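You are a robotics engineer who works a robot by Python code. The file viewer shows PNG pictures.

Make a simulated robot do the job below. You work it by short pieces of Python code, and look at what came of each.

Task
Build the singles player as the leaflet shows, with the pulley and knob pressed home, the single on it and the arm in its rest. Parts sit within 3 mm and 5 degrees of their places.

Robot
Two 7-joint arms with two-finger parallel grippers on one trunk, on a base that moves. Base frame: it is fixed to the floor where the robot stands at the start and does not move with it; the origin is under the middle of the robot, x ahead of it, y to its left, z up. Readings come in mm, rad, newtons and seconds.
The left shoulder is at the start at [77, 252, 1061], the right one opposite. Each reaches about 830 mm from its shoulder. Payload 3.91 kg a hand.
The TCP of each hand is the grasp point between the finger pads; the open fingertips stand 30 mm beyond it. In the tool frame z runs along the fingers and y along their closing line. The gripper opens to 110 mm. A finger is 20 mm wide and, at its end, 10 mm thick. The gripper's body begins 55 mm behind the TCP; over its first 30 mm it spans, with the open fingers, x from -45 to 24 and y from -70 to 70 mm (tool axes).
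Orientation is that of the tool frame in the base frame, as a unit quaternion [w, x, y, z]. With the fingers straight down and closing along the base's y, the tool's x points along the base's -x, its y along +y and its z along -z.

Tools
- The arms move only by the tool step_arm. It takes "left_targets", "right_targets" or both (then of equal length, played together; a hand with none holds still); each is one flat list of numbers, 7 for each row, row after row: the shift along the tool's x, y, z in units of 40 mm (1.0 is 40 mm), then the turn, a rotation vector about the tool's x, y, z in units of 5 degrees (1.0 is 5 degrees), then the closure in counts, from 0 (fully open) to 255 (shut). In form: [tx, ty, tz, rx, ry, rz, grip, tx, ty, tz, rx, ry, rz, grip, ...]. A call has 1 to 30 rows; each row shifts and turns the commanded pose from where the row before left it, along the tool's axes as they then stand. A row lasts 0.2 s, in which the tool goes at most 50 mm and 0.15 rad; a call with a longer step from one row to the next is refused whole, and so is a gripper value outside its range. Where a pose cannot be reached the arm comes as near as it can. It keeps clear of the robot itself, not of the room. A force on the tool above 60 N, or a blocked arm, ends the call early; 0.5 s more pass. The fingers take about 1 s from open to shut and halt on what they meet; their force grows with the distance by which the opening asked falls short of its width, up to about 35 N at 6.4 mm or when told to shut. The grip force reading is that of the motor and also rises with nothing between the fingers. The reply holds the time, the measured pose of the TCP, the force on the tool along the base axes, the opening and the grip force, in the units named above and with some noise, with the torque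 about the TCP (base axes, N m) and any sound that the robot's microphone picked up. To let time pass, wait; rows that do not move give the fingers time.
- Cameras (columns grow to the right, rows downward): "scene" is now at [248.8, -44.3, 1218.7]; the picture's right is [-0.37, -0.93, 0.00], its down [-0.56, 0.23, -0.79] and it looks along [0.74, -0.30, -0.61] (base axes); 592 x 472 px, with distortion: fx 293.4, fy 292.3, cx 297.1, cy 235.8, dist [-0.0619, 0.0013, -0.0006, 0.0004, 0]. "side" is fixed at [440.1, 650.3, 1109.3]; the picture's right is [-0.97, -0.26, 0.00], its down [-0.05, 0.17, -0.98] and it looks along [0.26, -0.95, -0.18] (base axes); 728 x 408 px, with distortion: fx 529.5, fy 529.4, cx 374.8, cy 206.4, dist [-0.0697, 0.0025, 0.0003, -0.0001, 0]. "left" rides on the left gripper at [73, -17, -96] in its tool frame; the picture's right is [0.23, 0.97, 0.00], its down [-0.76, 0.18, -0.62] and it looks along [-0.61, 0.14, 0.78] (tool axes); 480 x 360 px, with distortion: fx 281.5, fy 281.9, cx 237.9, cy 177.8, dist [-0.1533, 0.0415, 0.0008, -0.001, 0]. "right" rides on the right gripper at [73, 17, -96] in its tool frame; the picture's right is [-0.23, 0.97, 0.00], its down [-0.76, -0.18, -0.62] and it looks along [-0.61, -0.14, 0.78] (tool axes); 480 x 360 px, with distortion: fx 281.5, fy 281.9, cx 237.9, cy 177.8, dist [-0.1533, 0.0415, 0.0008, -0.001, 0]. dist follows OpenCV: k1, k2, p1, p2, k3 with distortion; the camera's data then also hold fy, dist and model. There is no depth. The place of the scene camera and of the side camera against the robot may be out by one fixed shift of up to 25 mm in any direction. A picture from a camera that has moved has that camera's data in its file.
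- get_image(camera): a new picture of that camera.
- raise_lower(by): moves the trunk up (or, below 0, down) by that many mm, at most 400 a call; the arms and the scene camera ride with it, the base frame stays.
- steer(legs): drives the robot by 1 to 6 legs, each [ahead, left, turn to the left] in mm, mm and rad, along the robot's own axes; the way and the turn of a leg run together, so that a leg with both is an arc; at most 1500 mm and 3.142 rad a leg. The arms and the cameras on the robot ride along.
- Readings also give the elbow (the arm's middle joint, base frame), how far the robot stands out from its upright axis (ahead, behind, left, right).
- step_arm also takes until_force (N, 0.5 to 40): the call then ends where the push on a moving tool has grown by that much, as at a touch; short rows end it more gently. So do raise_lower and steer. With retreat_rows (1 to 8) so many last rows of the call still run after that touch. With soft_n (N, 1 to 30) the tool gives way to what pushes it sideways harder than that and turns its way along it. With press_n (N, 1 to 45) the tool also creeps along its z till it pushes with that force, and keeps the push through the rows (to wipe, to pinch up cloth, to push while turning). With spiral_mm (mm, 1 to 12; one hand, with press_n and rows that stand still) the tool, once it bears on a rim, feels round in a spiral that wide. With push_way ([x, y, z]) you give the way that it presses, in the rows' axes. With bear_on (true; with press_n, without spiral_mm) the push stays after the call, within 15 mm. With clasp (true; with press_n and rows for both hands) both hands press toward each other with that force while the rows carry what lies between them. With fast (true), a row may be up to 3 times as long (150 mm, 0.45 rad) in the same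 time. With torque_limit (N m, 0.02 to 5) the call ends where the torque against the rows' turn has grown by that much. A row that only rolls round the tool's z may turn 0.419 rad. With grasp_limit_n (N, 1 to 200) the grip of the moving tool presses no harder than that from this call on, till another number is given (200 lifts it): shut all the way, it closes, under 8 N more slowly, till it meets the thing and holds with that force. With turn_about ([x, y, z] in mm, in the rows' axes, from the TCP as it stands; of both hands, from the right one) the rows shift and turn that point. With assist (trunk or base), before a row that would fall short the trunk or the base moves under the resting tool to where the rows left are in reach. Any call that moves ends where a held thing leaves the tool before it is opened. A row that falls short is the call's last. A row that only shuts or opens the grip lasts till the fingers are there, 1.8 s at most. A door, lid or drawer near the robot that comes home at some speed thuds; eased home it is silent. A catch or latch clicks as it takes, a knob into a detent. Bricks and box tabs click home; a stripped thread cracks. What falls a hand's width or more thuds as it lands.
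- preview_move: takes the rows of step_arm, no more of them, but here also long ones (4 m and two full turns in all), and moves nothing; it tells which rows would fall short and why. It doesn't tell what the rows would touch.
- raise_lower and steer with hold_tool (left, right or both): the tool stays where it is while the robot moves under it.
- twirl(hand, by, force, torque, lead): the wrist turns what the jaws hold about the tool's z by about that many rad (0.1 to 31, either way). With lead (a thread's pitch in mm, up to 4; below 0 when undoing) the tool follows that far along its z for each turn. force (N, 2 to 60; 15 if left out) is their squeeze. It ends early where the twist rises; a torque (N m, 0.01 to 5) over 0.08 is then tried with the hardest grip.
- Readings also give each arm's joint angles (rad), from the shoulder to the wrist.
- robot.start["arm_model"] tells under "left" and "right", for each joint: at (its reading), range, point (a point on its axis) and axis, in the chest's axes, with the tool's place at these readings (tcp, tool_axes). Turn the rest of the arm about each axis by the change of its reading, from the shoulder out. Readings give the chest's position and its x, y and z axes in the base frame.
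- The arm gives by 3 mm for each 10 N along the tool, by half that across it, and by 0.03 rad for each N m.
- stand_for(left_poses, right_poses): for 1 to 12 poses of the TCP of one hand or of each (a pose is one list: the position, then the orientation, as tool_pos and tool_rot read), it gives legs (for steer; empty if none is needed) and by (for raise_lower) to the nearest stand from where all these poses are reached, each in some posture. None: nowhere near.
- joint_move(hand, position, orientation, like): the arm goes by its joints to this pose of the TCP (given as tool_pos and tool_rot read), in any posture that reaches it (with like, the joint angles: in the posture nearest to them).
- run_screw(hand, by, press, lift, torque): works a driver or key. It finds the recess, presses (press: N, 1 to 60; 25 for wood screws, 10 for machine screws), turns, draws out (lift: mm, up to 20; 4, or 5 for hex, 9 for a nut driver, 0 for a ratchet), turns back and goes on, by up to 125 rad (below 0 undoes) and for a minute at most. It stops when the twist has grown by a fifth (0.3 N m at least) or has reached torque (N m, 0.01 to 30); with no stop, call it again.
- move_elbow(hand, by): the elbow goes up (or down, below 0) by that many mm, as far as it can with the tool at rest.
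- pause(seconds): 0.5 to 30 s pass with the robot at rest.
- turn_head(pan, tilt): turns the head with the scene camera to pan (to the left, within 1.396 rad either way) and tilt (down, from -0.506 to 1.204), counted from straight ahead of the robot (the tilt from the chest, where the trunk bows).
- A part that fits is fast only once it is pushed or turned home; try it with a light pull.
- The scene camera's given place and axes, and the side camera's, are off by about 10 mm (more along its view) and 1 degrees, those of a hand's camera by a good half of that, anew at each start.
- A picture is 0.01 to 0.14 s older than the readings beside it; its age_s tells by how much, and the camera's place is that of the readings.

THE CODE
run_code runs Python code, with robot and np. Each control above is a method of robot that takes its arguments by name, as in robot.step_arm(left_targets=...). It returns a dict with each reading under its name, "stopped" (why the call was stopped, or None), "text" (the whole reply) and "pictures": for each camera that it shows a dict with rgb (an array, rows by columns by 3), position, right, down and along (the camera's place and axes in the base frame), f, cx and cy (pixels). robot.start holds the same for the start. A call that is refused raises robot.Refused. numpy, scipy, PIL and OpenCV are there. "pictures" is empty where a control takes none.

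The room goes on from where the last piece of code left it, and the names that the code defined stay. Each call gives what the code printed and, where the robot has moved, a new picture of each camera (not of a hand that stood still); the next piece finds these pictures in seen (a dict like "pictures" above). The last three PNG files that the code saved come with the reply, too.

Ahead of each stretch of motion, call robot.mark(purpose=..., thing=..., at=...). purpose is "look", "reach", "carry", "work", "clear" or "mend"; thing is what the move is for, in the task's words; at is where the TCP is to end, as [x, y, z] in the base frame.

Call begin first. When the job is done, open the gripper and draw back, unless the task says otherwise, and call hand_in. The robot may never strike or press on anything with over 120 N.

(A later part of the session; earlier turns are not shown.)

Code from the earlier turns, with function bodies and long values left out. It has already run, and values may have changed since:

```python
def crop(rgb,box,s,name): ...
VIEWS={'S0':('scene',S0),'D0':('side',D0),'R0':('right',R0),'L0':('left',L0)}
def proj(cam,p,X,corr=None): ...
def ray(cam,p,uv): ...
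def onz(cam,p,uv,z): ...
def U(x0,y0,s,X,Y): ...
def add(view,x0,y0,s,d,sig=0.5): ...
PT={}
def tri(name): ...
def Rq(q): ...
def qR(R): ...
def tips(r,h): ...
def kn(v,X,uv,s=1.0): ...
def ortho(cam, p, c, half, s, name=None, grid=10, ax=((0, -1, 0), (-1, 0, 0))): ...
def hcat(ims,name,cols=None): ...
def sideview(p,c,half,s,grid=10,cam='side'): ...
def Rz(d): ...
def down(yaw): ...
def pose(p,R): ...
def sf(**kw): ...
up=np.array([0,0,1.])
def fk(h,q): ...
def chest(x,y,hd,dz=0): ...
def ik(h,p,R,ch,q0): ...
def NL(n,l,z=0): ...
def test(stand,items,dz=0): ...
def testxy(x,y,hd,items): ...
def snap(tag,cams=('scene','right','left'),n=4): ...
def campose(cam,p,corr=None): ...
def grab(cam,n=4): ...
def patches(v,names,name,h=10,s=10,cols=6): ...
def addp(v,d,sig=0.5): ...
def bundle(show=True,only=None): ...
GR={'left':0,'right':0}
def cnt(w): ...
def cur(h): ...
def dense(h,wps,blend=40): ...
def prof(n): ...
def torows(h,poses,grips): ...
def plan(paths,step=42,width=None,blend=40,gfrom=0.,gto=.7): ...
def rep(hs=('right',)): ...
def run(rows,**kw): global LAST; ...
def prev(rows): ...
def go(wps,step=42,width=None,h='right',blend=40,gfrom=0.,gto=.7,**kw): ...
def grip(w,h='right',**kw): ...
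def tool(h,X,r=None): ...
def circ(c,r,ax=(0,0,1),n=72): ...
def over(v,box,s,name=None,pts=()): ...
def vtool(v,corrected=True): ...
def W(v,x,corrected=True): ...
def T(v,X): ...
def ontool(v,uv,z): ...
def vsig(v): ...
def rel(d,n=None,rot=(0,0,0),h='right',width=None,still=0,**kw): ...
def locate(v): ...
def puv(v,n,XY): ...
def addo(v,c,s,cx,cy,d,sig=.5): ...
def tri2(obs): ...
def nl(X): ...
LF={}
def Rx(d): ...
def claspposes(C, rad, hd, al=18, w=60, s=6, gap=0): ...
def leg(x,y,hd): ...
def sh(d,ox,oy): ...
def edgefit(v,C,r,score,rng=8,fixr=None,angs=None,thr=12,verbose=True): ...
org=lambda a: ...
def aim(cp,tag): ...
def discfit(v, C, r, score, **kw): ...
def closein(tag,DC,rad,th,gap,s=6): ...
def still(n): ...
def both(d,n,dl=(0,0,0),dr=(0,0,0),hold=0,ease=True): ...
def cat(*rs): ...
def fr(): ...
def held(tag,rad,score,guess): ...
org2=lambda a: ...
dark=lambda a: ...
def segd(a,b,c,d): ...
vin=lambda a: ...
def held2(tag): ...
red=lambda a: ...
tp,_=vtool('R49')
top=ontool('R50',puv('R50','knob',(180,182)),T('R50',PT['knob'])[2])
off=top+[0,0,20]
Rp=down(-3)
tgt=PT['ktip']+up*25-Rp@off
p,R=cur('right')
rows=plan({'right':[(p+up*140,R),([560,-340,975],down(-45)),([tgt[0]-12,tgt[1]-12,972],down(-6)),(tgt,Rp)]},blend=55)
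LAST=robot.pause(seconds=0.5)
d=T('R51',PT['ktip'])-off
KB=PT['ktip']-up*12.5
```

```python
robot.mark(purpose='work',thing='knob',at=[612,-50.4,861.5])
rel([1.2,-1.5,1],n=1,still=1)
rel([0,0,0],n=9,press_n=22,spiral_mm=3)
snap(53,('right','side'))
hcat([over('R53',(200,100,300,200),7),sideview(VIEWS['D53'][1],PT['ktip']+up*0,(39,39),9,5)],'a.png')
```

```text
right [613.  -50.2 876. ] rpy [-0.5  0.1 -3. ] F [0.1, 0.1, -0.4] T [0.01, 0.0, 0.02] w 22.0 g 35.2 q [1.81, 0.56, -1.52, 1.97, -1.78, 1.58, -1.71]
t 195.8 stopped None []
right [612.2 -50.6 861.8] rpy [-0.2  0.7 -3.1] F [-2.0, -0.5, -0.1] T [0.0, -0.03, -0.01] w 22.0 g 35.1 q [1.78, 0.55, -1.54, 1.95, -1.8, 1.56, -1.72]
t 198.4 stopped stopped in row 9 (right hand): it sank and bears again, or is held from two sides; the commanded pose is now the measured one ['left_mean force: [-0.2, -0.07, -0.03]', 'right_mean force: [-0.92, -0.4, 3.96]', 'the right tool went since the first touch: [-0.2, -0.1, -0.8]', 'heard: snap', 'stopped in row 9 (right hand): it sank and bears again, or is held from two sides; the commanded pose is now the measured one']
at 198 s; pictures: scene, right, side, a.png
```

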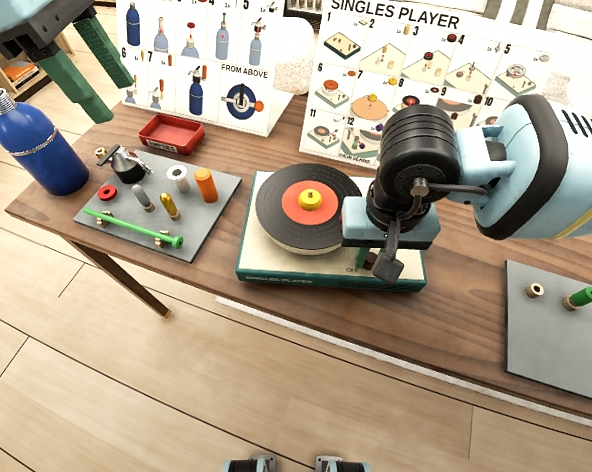

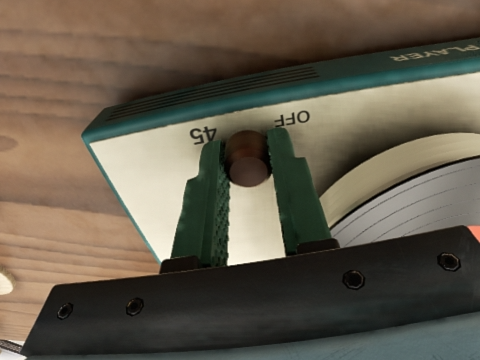

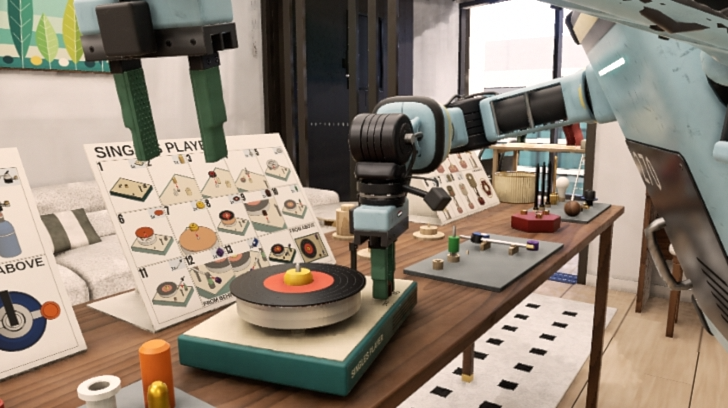

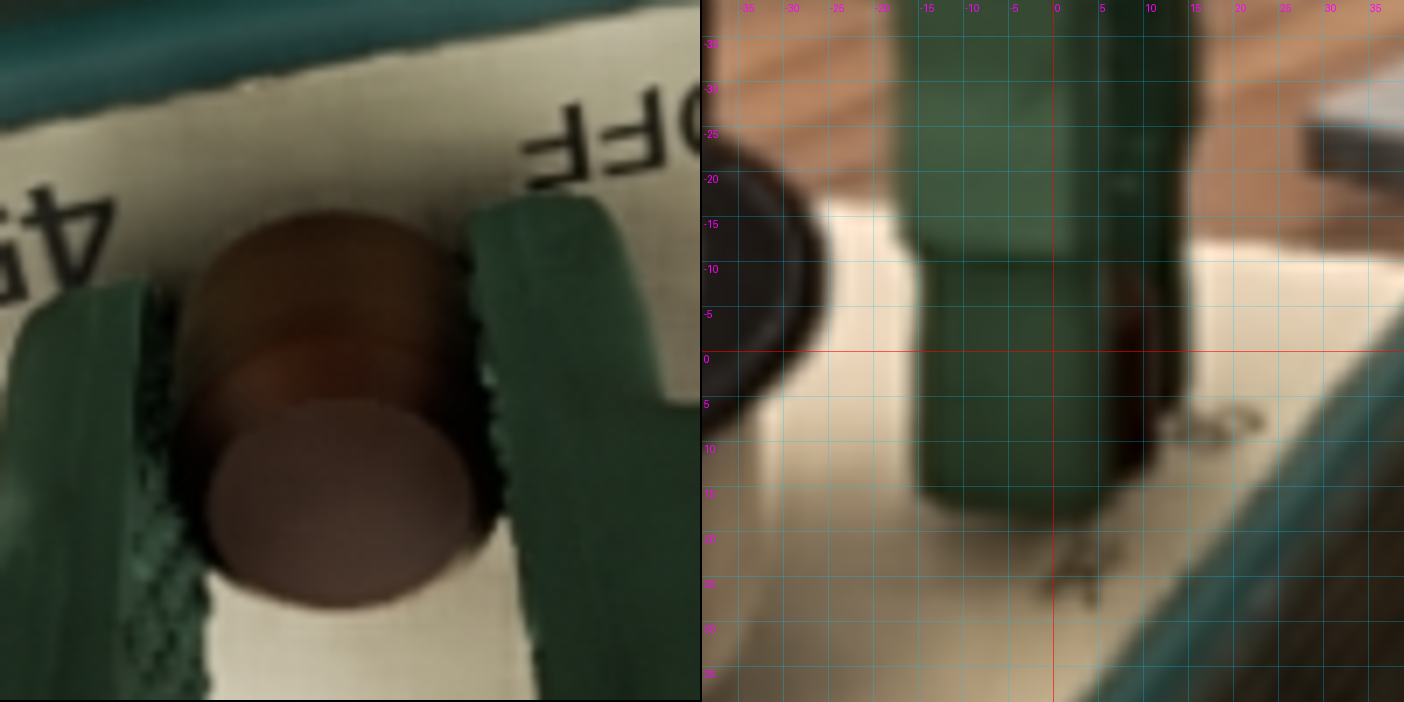

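```python
z0=cur('right')[0][2]
rel([0,0,-2.0],n=2,still=2,until_force=4)
assert LAST['stopped'] or LAST['right_mean force'][2]<-2.5
p,R=cur('right')
robot.mark(purpose='clear',thing='knob',at=(p+up*60).tolist())
grip(30)
tg=PT['pitip']*[1,1,0]+up*897
robot.mark(purpose='reach',thing='arm pillar',at=(tg-up*56).tolist())
go([(p+up*110,down(-3)),(tg+up*75,down(-30)),(tg,down(-32))],width=44,blend=50,gfrom=.3)
LAST=robot.pause(seconds=0.5)
snap(54,('right','side'))
patches('R54',['pitip','peg','tBL','hub','arear','cFL','cBR','plat','matp'],'a.png',h=25,s=7,cols=4)
over('R54',(190,60,310,200),6,'b.png',[circ(PT['pitip']*[1,1,0]+up*838,11.5)])
hcat([sideview(VIEWS['D54'][1],PT['ktip'],(35,35),9,5),sideview(VIEWS['D54'][1],PT['pitip']-up*35,(35,45),8,5)],'c.png')
```

```text
right [612.2 -50.6 861.8] rpy [-0.2  0.6 -3.2] F [-0.9, 0.3, -0.5] T [0.04, 0.0, -0.02] w 22.0 g 34.7 q [1.78, 0.55, -1.54, 1.95, -1.8, 1.56, -1.72]
t 199.6 stopped stopped in row 4 (right hand): the force on the tool changed by as much as was asked; the commanded pose now lies on the row's line, as far along as the tool got ['left_mean force: [-0.48, -0.08, -0.1]', 'right_mean force: [-2.96, -1.49, -3.39]', "stopped in row 4 (right hand): the force on the tool changed by as much as was asked; the commanded pose now lies on the row's line, as far along as the tool got"]
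right [612.2 -50.6 861.8] rpy [-0.2  0.6 -3.2] F [-0.3, -0.6, -0.4] T [-0.02, 0.01, -0.02] w 30.4 g 0.0 q [1.78, 0.55, -1.54, 1.95, -1.8, 1.56, -1.72]
t 200.1 stopped None ['left_mean force: [0.08, 0.01, -0.07]', 'right_mean force: [-0.2, 0.02, -0.3]']
right [ 551.7 -395.4  897.6] rpy [ -0.1   0.1 -32. ] F [-0.1, 0.3, 0.2] T [-0.02, -0.02, 0.0] w 44.4 g 0.0 q [1.69, 1.52, -1.37, 2.07, -1.65, 1.45, -2.06]
t 203.5 stopped None []
at 204 s; pictures: scene, right, side, a.png, b.png, c.png
```

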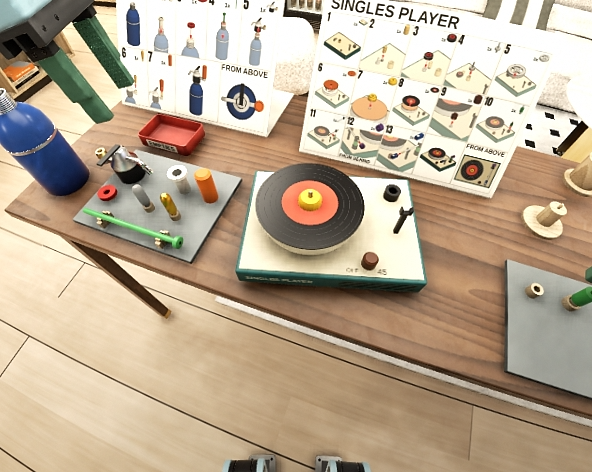

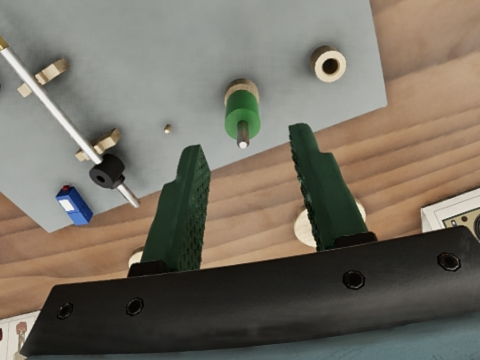

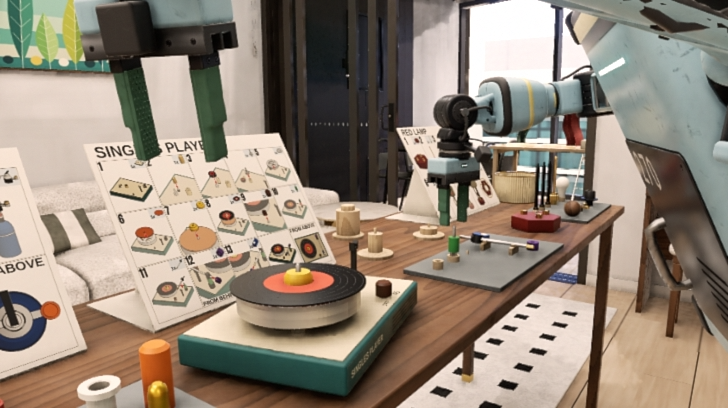

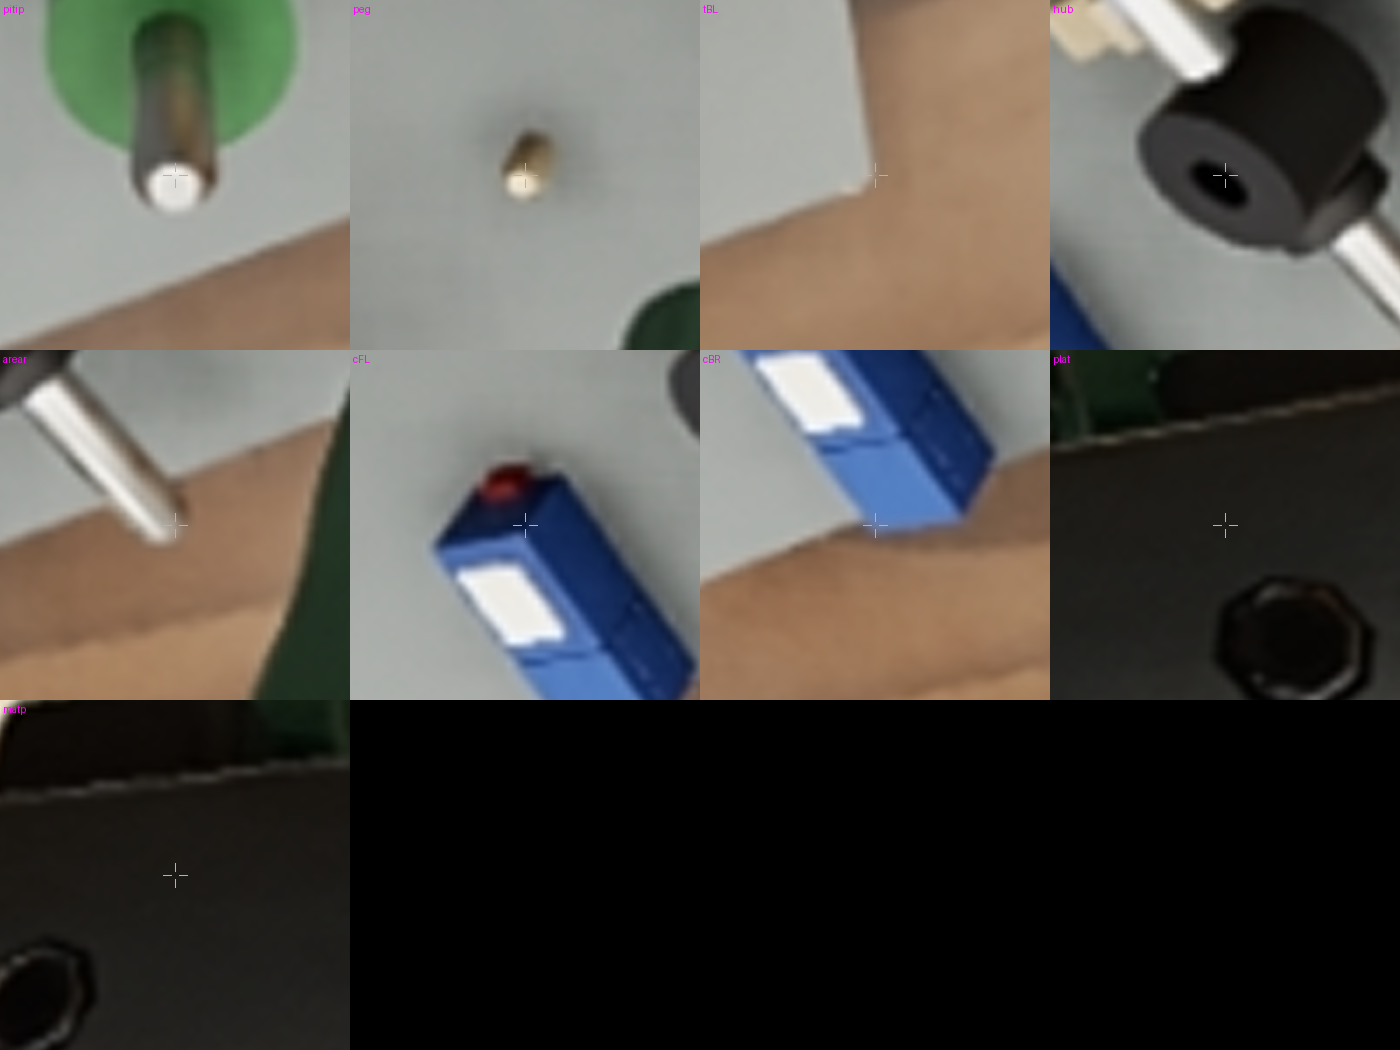

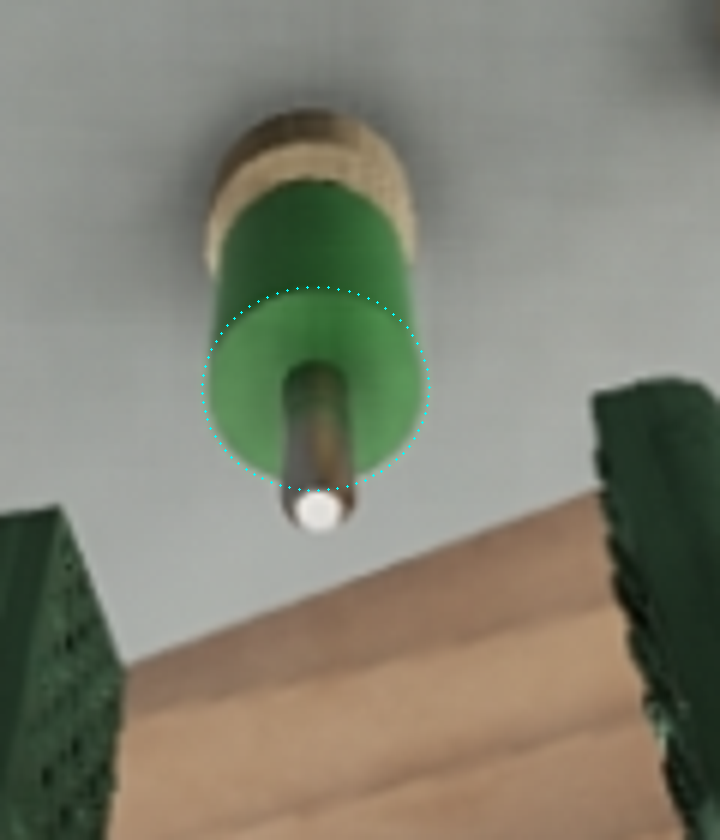

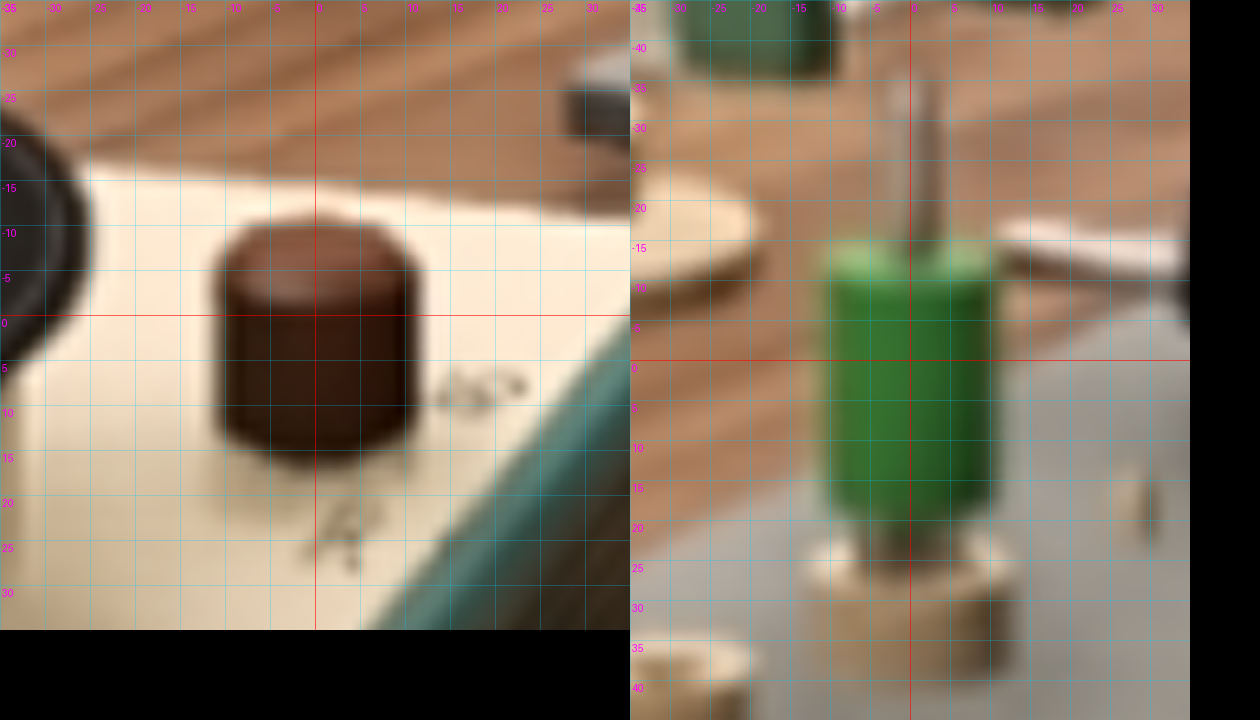

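```python
addp('R54',dict(pitip=(175,187),peg=(523,184),tBL=(873,185),hub=(1219,183),arear=(172,535),cFL=(521,535),cBR=(871,536)),.4); locate('R54')
print(T('R54',PT['pitip']),vtool('R54')[0],PT['pitip'])
p,R=cur('right'); tp,_=vtool('R54')
go([(p+(PT['pitip']*[1,1,0]+up*842-tp),down(-32))],step=16)
LAST=robot.pause(seconds=0.5)
snap(55,('right',)); VIEWS['R55'][1]['_v']=VIEWS['R54'][1]['_v'].copy(); print(T('R55',PT['pitip']))
patches('R55',['pitip','peg','tBL','hub','arear','cFL'],'a.png',h=30,s=6,cols=4)
```

```text
R54 offset [-0.4  0.1 -0.7] [0.14, 0.01, 0.05] res [-0.1  0.  -0.1  0.1  0.1 -0.1  0.3  0.3 -0.  -0.  -0.1 -0.1 -0.1 -0.2]
[-1.1 -2.5 38.2] [ 551.4 -394.1  897.2] [ 551.  -396.7  859.1]
right [ 551.8 -399.2  842.1] rpy [ -0.1   0.1 -32. ] F [0.3, 0.5, 0.1] T [0.0, 0.01, 0.0] w 44.4 g 0.0 q [1.59, 1.5, -1.43, 2.02, -1.74, 1.31, -2.07]
t 205.5 stopped None []
[  1.1   2.5 -18.5]
at 206 s; pictures: scene, right, side, a.png
```

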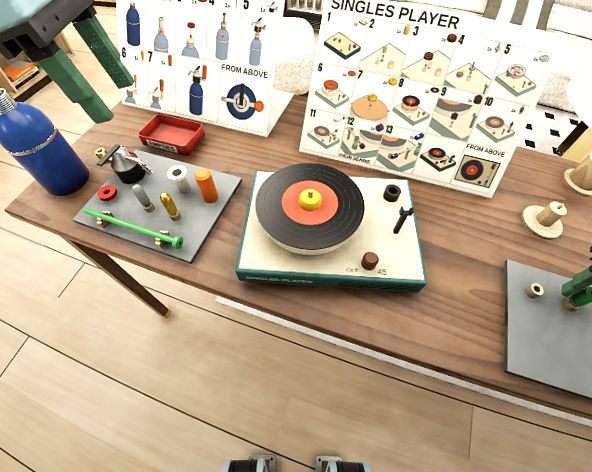

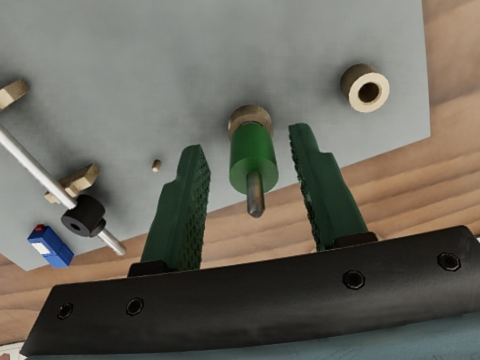

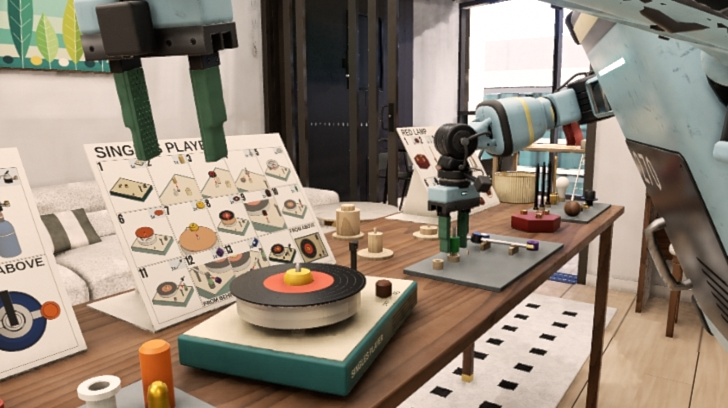

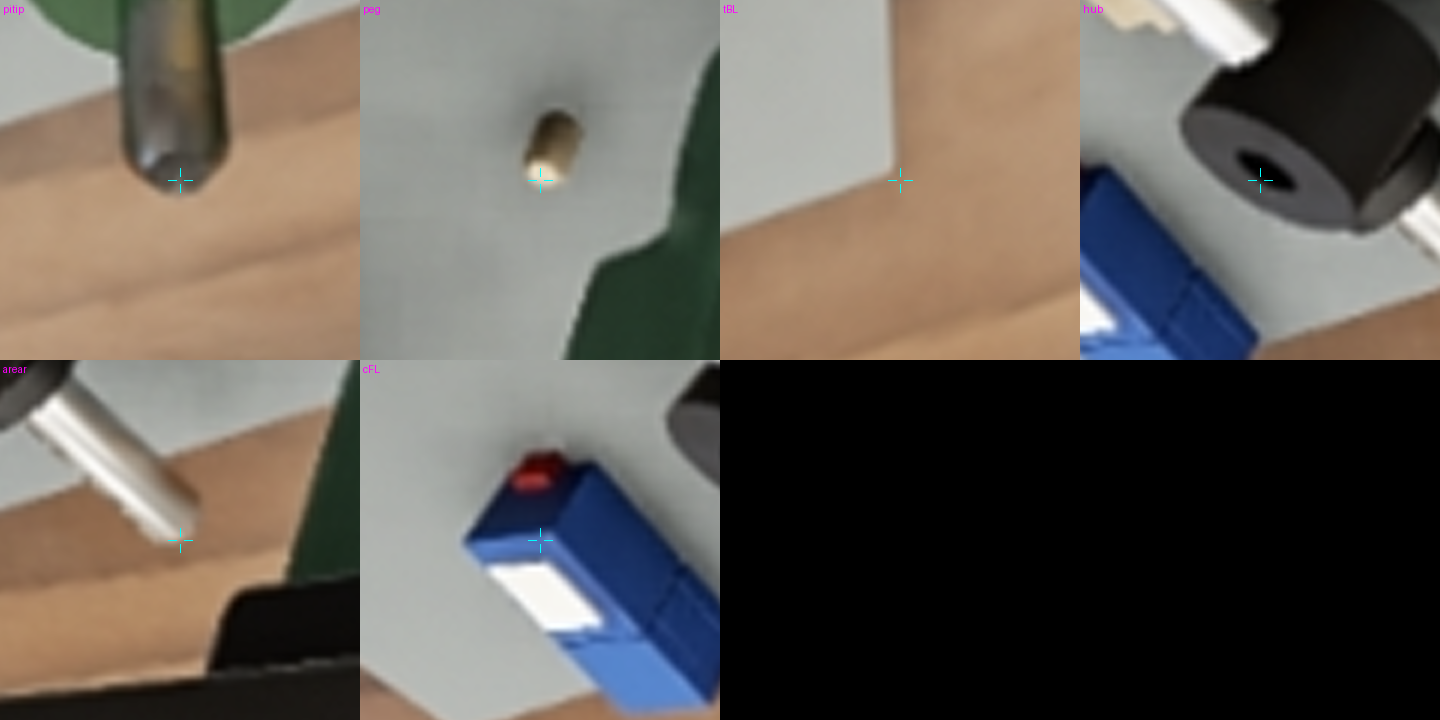

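```python
addp('R55',dict(pitip=(177,173),peg=(543,173),tBL=(895,170),hub=(1267,171),arear=(186,533),cFL=(548,533)),.4); locate('R55')
d=T('R55',PT['pitip']); print(d)
rel([d[0]*.7,d[1]*.8,0],n=1,width=34)
grip(0,grasp_limit_n=28)
snap(56,('right',)); VIEWS['R56'][1]['_v']=VIEWS['R55'][1]['_v'].copy(); print(T('R56',PT['pitip']))
patches('R56',['pitip','peg','tBL','hub','arear','cFL'],'a.png',h=30,s=6,cols=4)
over('R56',(200,95,300,225),7,'b.png',[circ(PT['pitip']*[1,1,0]+up*837.3,11),circ(PT['pitip']*[1,1,0]+up*806,11)])
```

```text
R55 offset [-0.5  0.8  0. ] [-0.06, -0.14, -0.1] res [ 0.  -0.4 -0.   0.2  0.1  0.3 -0.   0.3 -0.1 -0.3  0.   0. ]
[  0.9   2.3 -17.4]
right [ 552.1 -398.8  841.8] rpy [ -0.1  -0.  -32. ] F [-0.2, -0.8, -0.4] T [0.03, -0.03, -0.01] w 34.4 g 0.0 q [1.59, 1.49, -1.43, 2.02, -1.74, 1.31, -2.07]
t 206.7 stopped None []
right [ 552.2 -398.6  841.8] rpy [ -0.1  -0.  -32. ] F [0.4, -0.7, 0.8] T [-0.05, -0.01, 0.04] w 20.8 g 26.9 q [1.59, 1.49, -1.43, 2.02, -1.74, 1.31, -2.07]
t 207.7 stopped None ['left_mean force: [-0.04, 0.13, -0.09]', 'right_mean force: [0.3, 0.27, -0.03]']
[  1.5  -1.  -16.1]
at 208 s; pictures: scene, right, side, a.png, b.png
```

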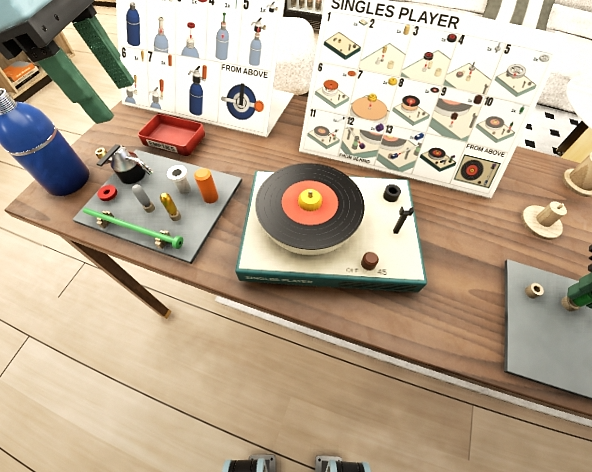

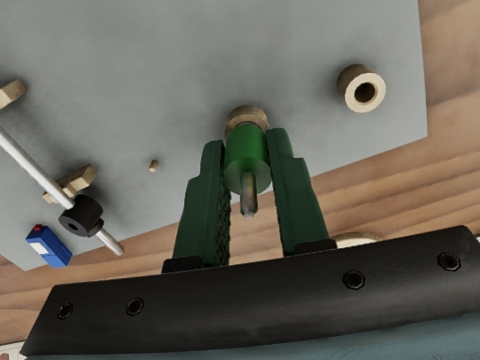

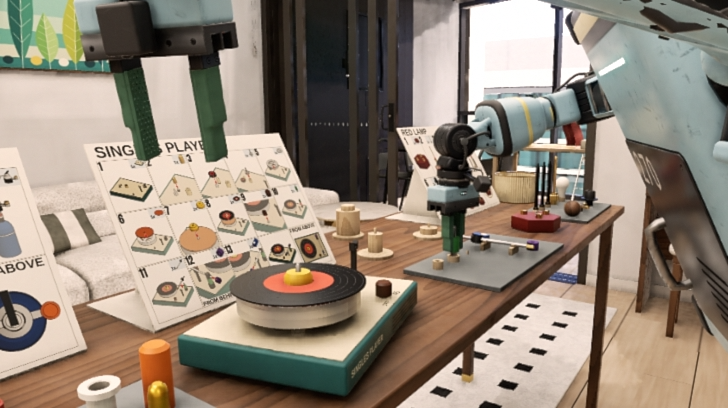

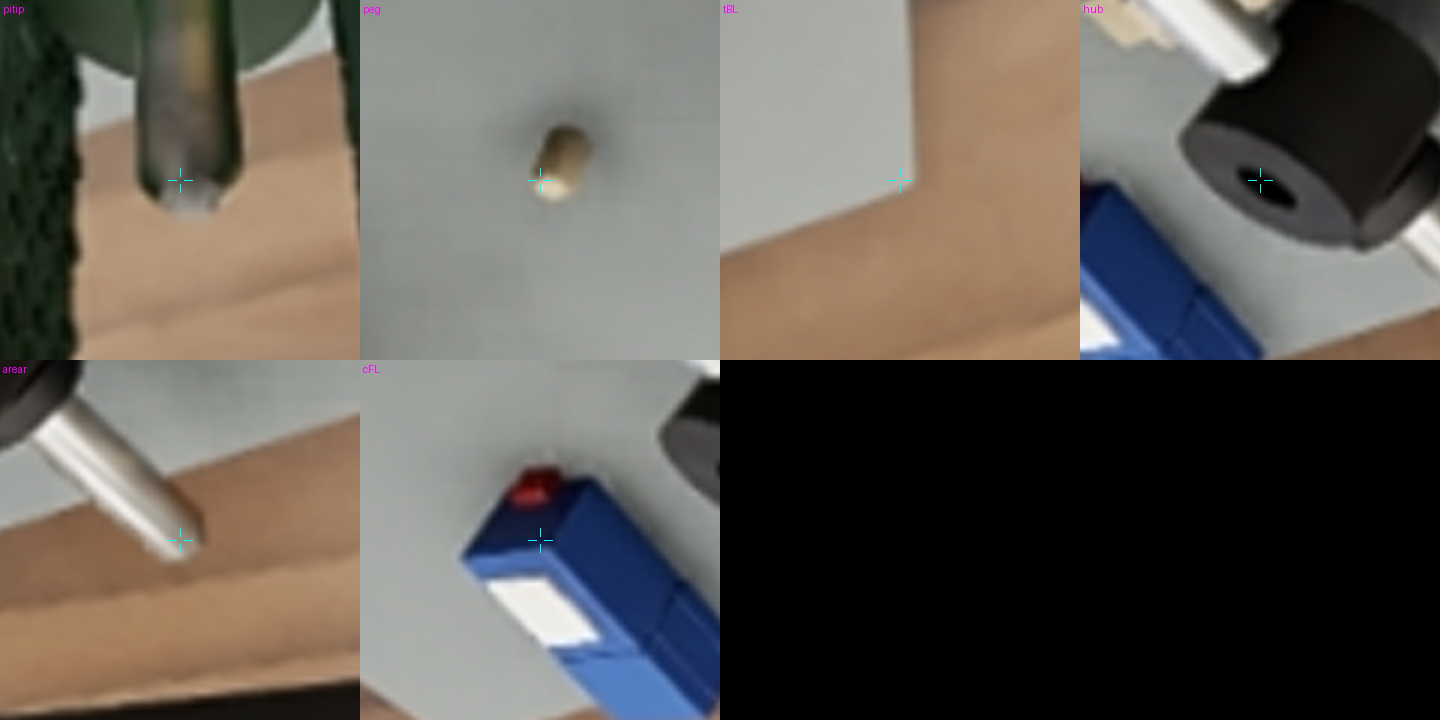

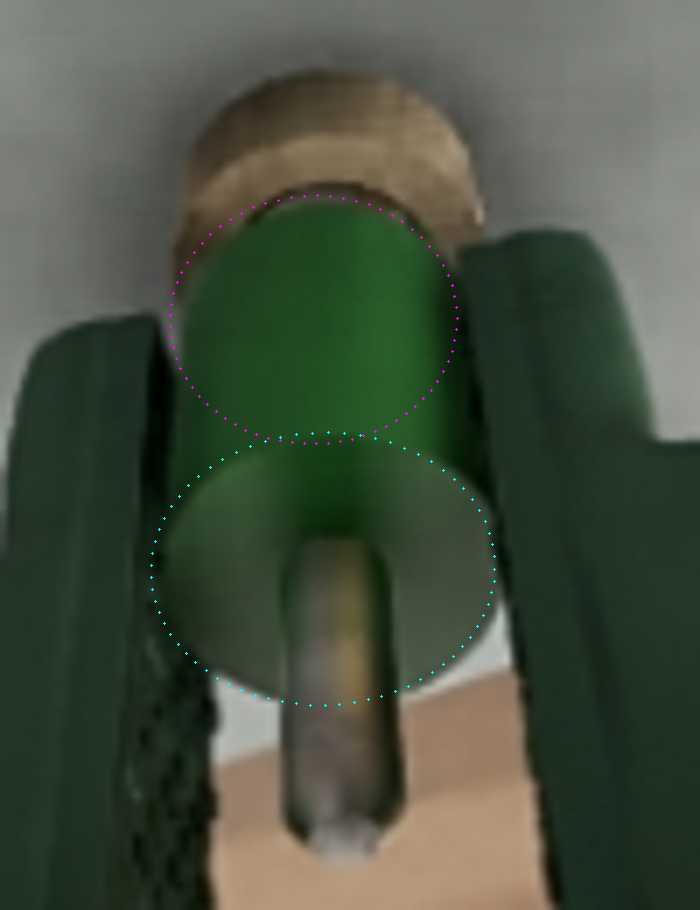

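```python
addp('R56',dict(peg=(552,187),tBL=(916,187),hub=(1267,187),arear=(192,550),cFL=(546,549)),.4); locate('R56')
top=ontool('R56',puv('R56','pitip',(191,198)),T('R56',PT['pitip'])[2]); off=top+[0,0,73]; print(top)
Rp=down(-6); tgt=PT['sock']+up*17-Rp@off
robot.mark(purpose='carry',thing='arm pillar',at=(tgt-up*36).tolist())
p,R=cur('right')
go([(p+up*140,R),([tgt[0]-4,tgt[1]-8,985],down(-7)),(tgt,Rp)],blend=55,step=38)
LAST=robot.pause(seconds=0.5); print(tgt)
snap(57,('right','side','scene'))
patches('R57',['sock','dBR','sp','restb','plat'],'a.png',h=25,s=7,cols=4)
sideview(VIEWS['D57'][1],PT['sock']+up*20,(45,35),9,5).save('c.png')
e1=(LF['sBR']-LF['sBL']); e1/=np.linalg.norm(e1); e2=LF['sBL']-LF['sTL']; e2-=e1*(e2@e1); e2/=np.linalg.norm(e2)
ortho(*VIEWS['R57'],LF['sBL']+e1*245-e2*60,(170,55),5,'b.png',grid=0,ax=(e1,e2))
```

```text
R56 offset [-1.4 -0.5 -0.7] [0.07, 0.01, -0.09] res [ 0.1  0.   0.1 -0.   0.3  0.2 -0.5 -0.2  0.  -0.2]
[  0.6  -0.4 -17. ]
right [ 749.5 -109.1  917.5] rpy [-0.   0.1 -5.8] F [-0.6, 0.4, -1.3] T [0.01, 0.02, -0.02] w 20.7 g 27.1 q [1.88, 0.51, -1.43, 1.46, -1.71, 1.62, -2.13]
t 211.5 stopped None []
[ 751.2 -111.2  916.5]
at 212 s; pictures: scene, right, side, a.png, c.png, b.png
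```

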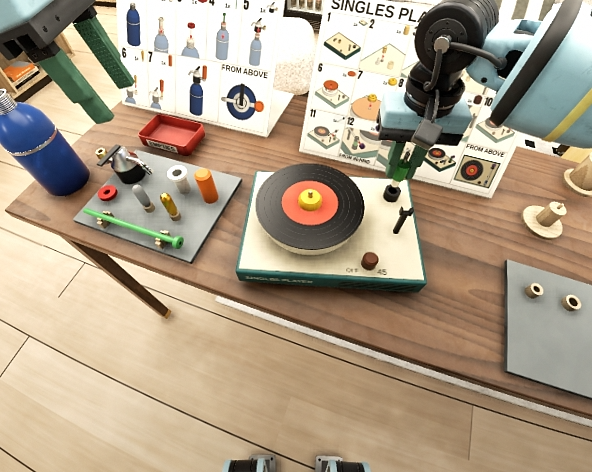

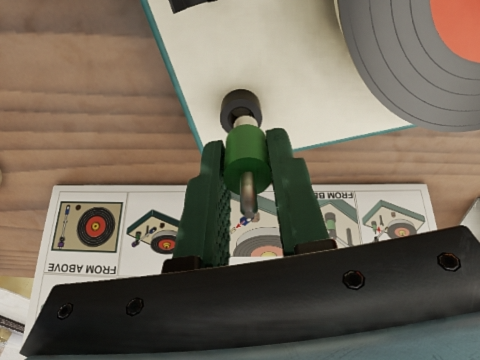

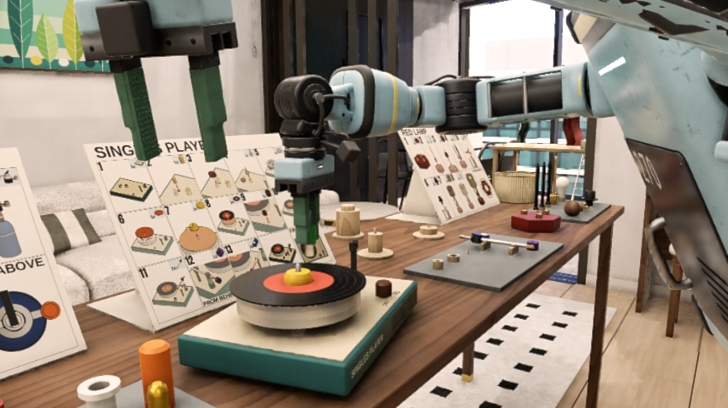

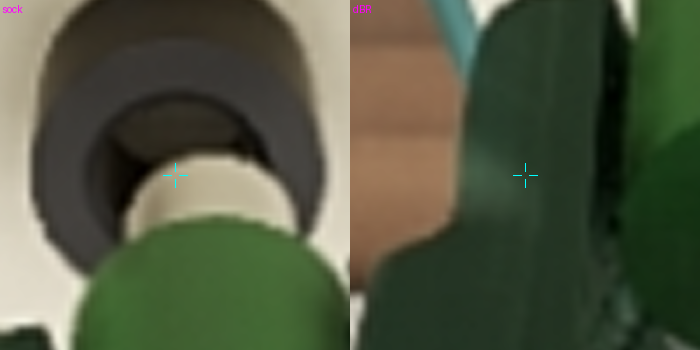

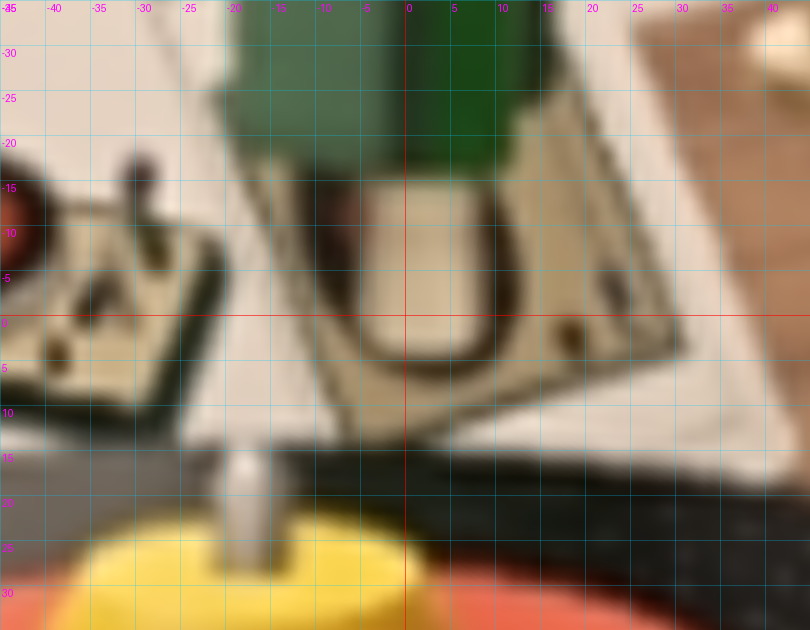

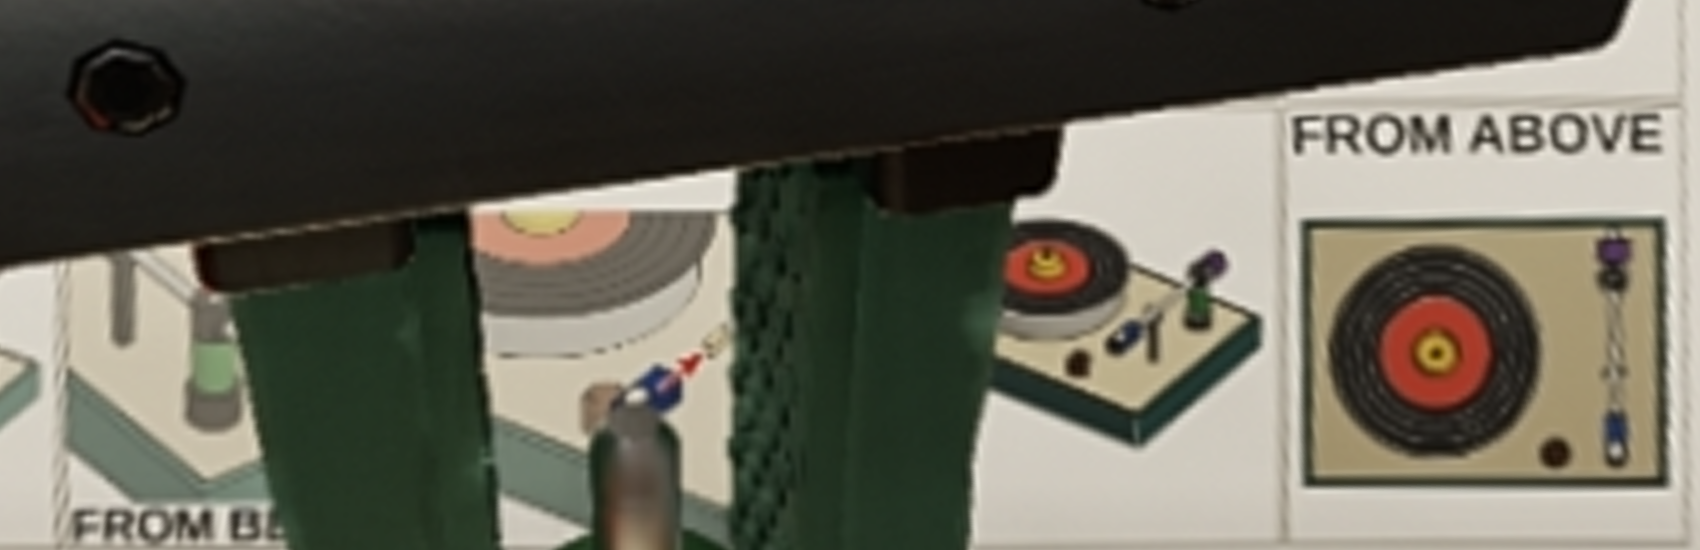

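```python
addp('R57',dict(sock=(179,172)),.4); locate('R57')
d=T('R57',PT['sock'])-off; print(d,vtool('R57')[0])
rel([d[0],d[1],d[2]-5],n=2,still=2)
snap(58,('right','side')); VIEWS['R58'][1]['_v']=VIEWS['R57'][1]['_v'].copy(); print(T('R58',PT['sock'])-off)
B=W('R58',off)*[1,1,0]+PT['sock']*up
hcat([over('R58',(205,80,285,160),9,pts=[circ(PT['sock'],13.8),circ(B,13.8)]),sideview(VIEWS['D58'][1],PT['sock']+up*20,(40,40),9,5)],'b.png')
```

```text
R57 offset [ 0.1 -0.4  0.1] [-0.01, -0.0, -0.0] res [-0.  0.]
[-2.5 -2.9 17.4] [ 749.1 -108.1  916.9]
right [ 752.1 -111.2  906. ] rpy [-0.   0.1 -5.8] F [0.5, 0.3, -1.0] T [0.03, -0.02, 0.04] w 20.7 g 27.0 q [1.87, 0.51, -1.44, 1.44, -1.72, 1.6, -2.15]
t 212.8 stopped None ['left_mean force: [-0.09, 0.31, -0.04]', 'right_mean force: [0.34, 0.13, -0.88]']
[0.2 0.3 5.6]
at 213 s; pictures: scene, right, side, b.png
```

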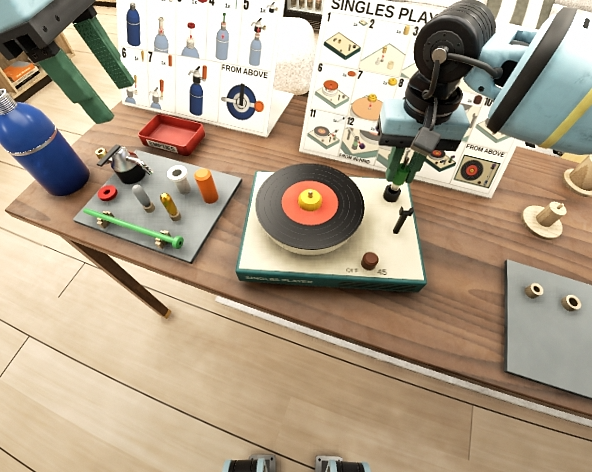

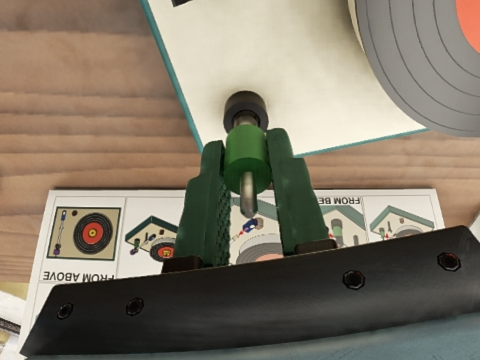

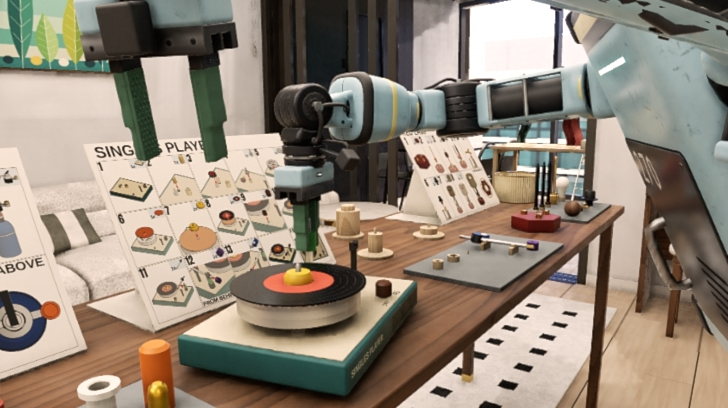

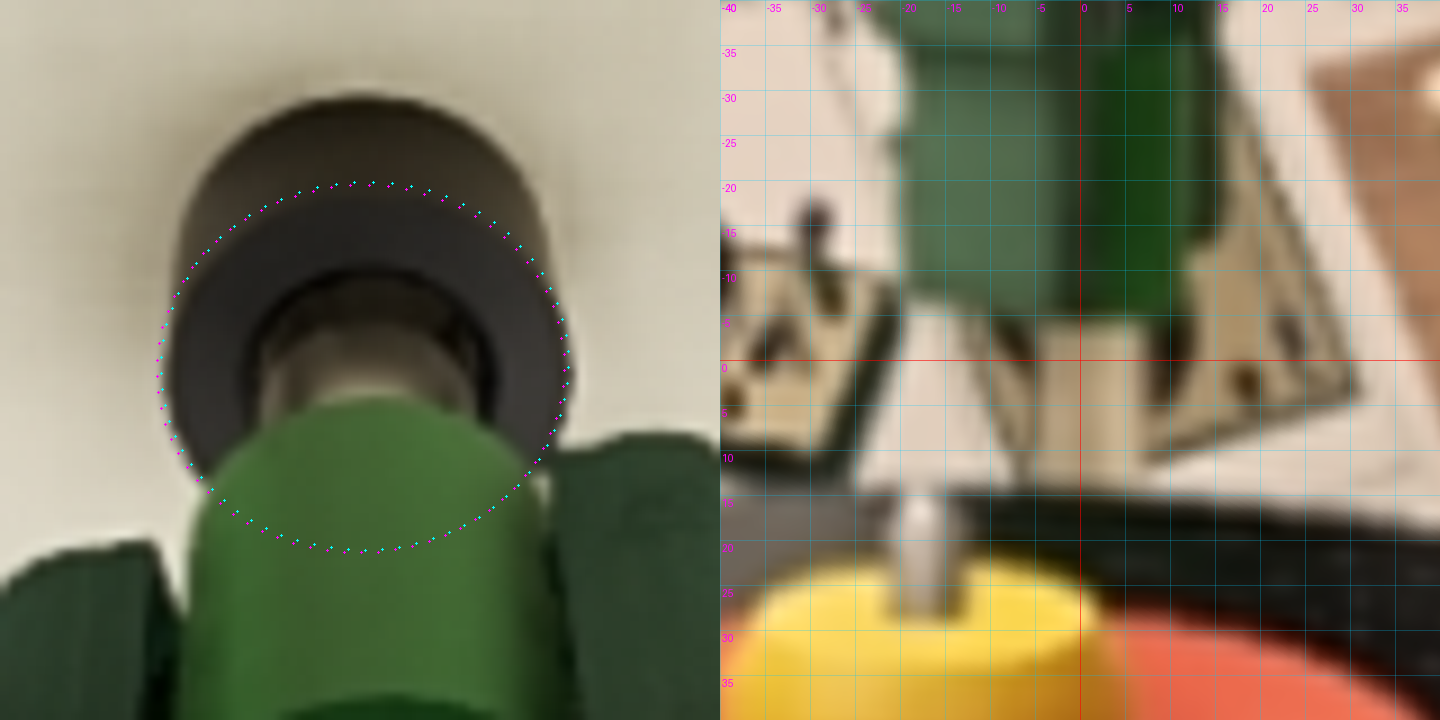

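```python
g=GR['right']
run({'right_targets':[-.7/40,.5/40,2/40,0,0,0,g]+[0,0,3.5/40,0,0,0,g]*8},until_force=6)
snap(59,('right','side','scene')); VIEWS['R59'][1]['_v']=VIEWS['R57'][1]['_v'].copy(); print(T('R59',PT['sock'])-off)
hcat([over('R59',(205,90,285,170),9,pts=[circ(PT['sock'],13.8)]),sideview(VIEWS['D59'][1],PT['sock']+up*30,(40,40),9,5)],'b.png')
ax=(PT['dBR']-PT['dFR'])+(PT['dBL']-PT['dFL']); print('deck yaw',np.degrees(np.arctan2(ax[1],ax[0])),'rest yaw',np.degrees(np.arctan2(*(PT['sock']-PT['restb'])[1::-1])),PT['restb'])
ax=PT['arear']-PT['afront']; print('arm yaw',np.degrees(np.arctan2(ax[1],ax[0])),np.linalg.norm(ax),np.linalg.norm((PT['hub']-PT['afront'])[:2]))
DY=-4.65; ex=Rz(DY)@[1,0,0]; ey=Rz(DY)@[0,1,0]
RT=PT['restb']*[1,1,0]+up*885
VIEWS['S49'][1]['_v']=VIEWS['S46'][1]['_v'].copy()
hcat([ortho(*VIEWS[v],RT,22,10,grid=5,ax=(-ey,-up)) for v in('S2','S31','R16','R37')]+[sideview(VIEWS['D54'][1],RT,22,10,5),sideview(VIEWS['D54'][1],PT['hub']-up*10,22,10,5)],'c.png',3)
```

```text
right [ 754.6 -113.7  881.8] rpy [-0.   0.1 -5.8] F [-0.5, 0.3, 0.6] T [0.0, 0.0, 0.02] w 20.7 g 27.0 q [1.83, 0.5, -1.45, 1.42, -1.75, 1.56, -2.16]
t 215.3 stopped stopped in row 9 (right hand): the force on the tool changed by as much as was asked; the commanded pose now lies on the row's line, as far along as the tool got ["stopped in row 9 (right hand): the force on the tool changed by as much as was asked; the commanded pose now lies on the row's line, as far along as the tool got"]
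[  3.7   1.  -18.4]
deck yaw -4.70247961215979 rest yaw -4.565590921551704 [ 673.9 -105.5  825.1]
arm yaw -20.982217621722878 171.84578616193062 127.92124448590631
at 215 s; pictures: scene, right, side, b.png, c.png
```

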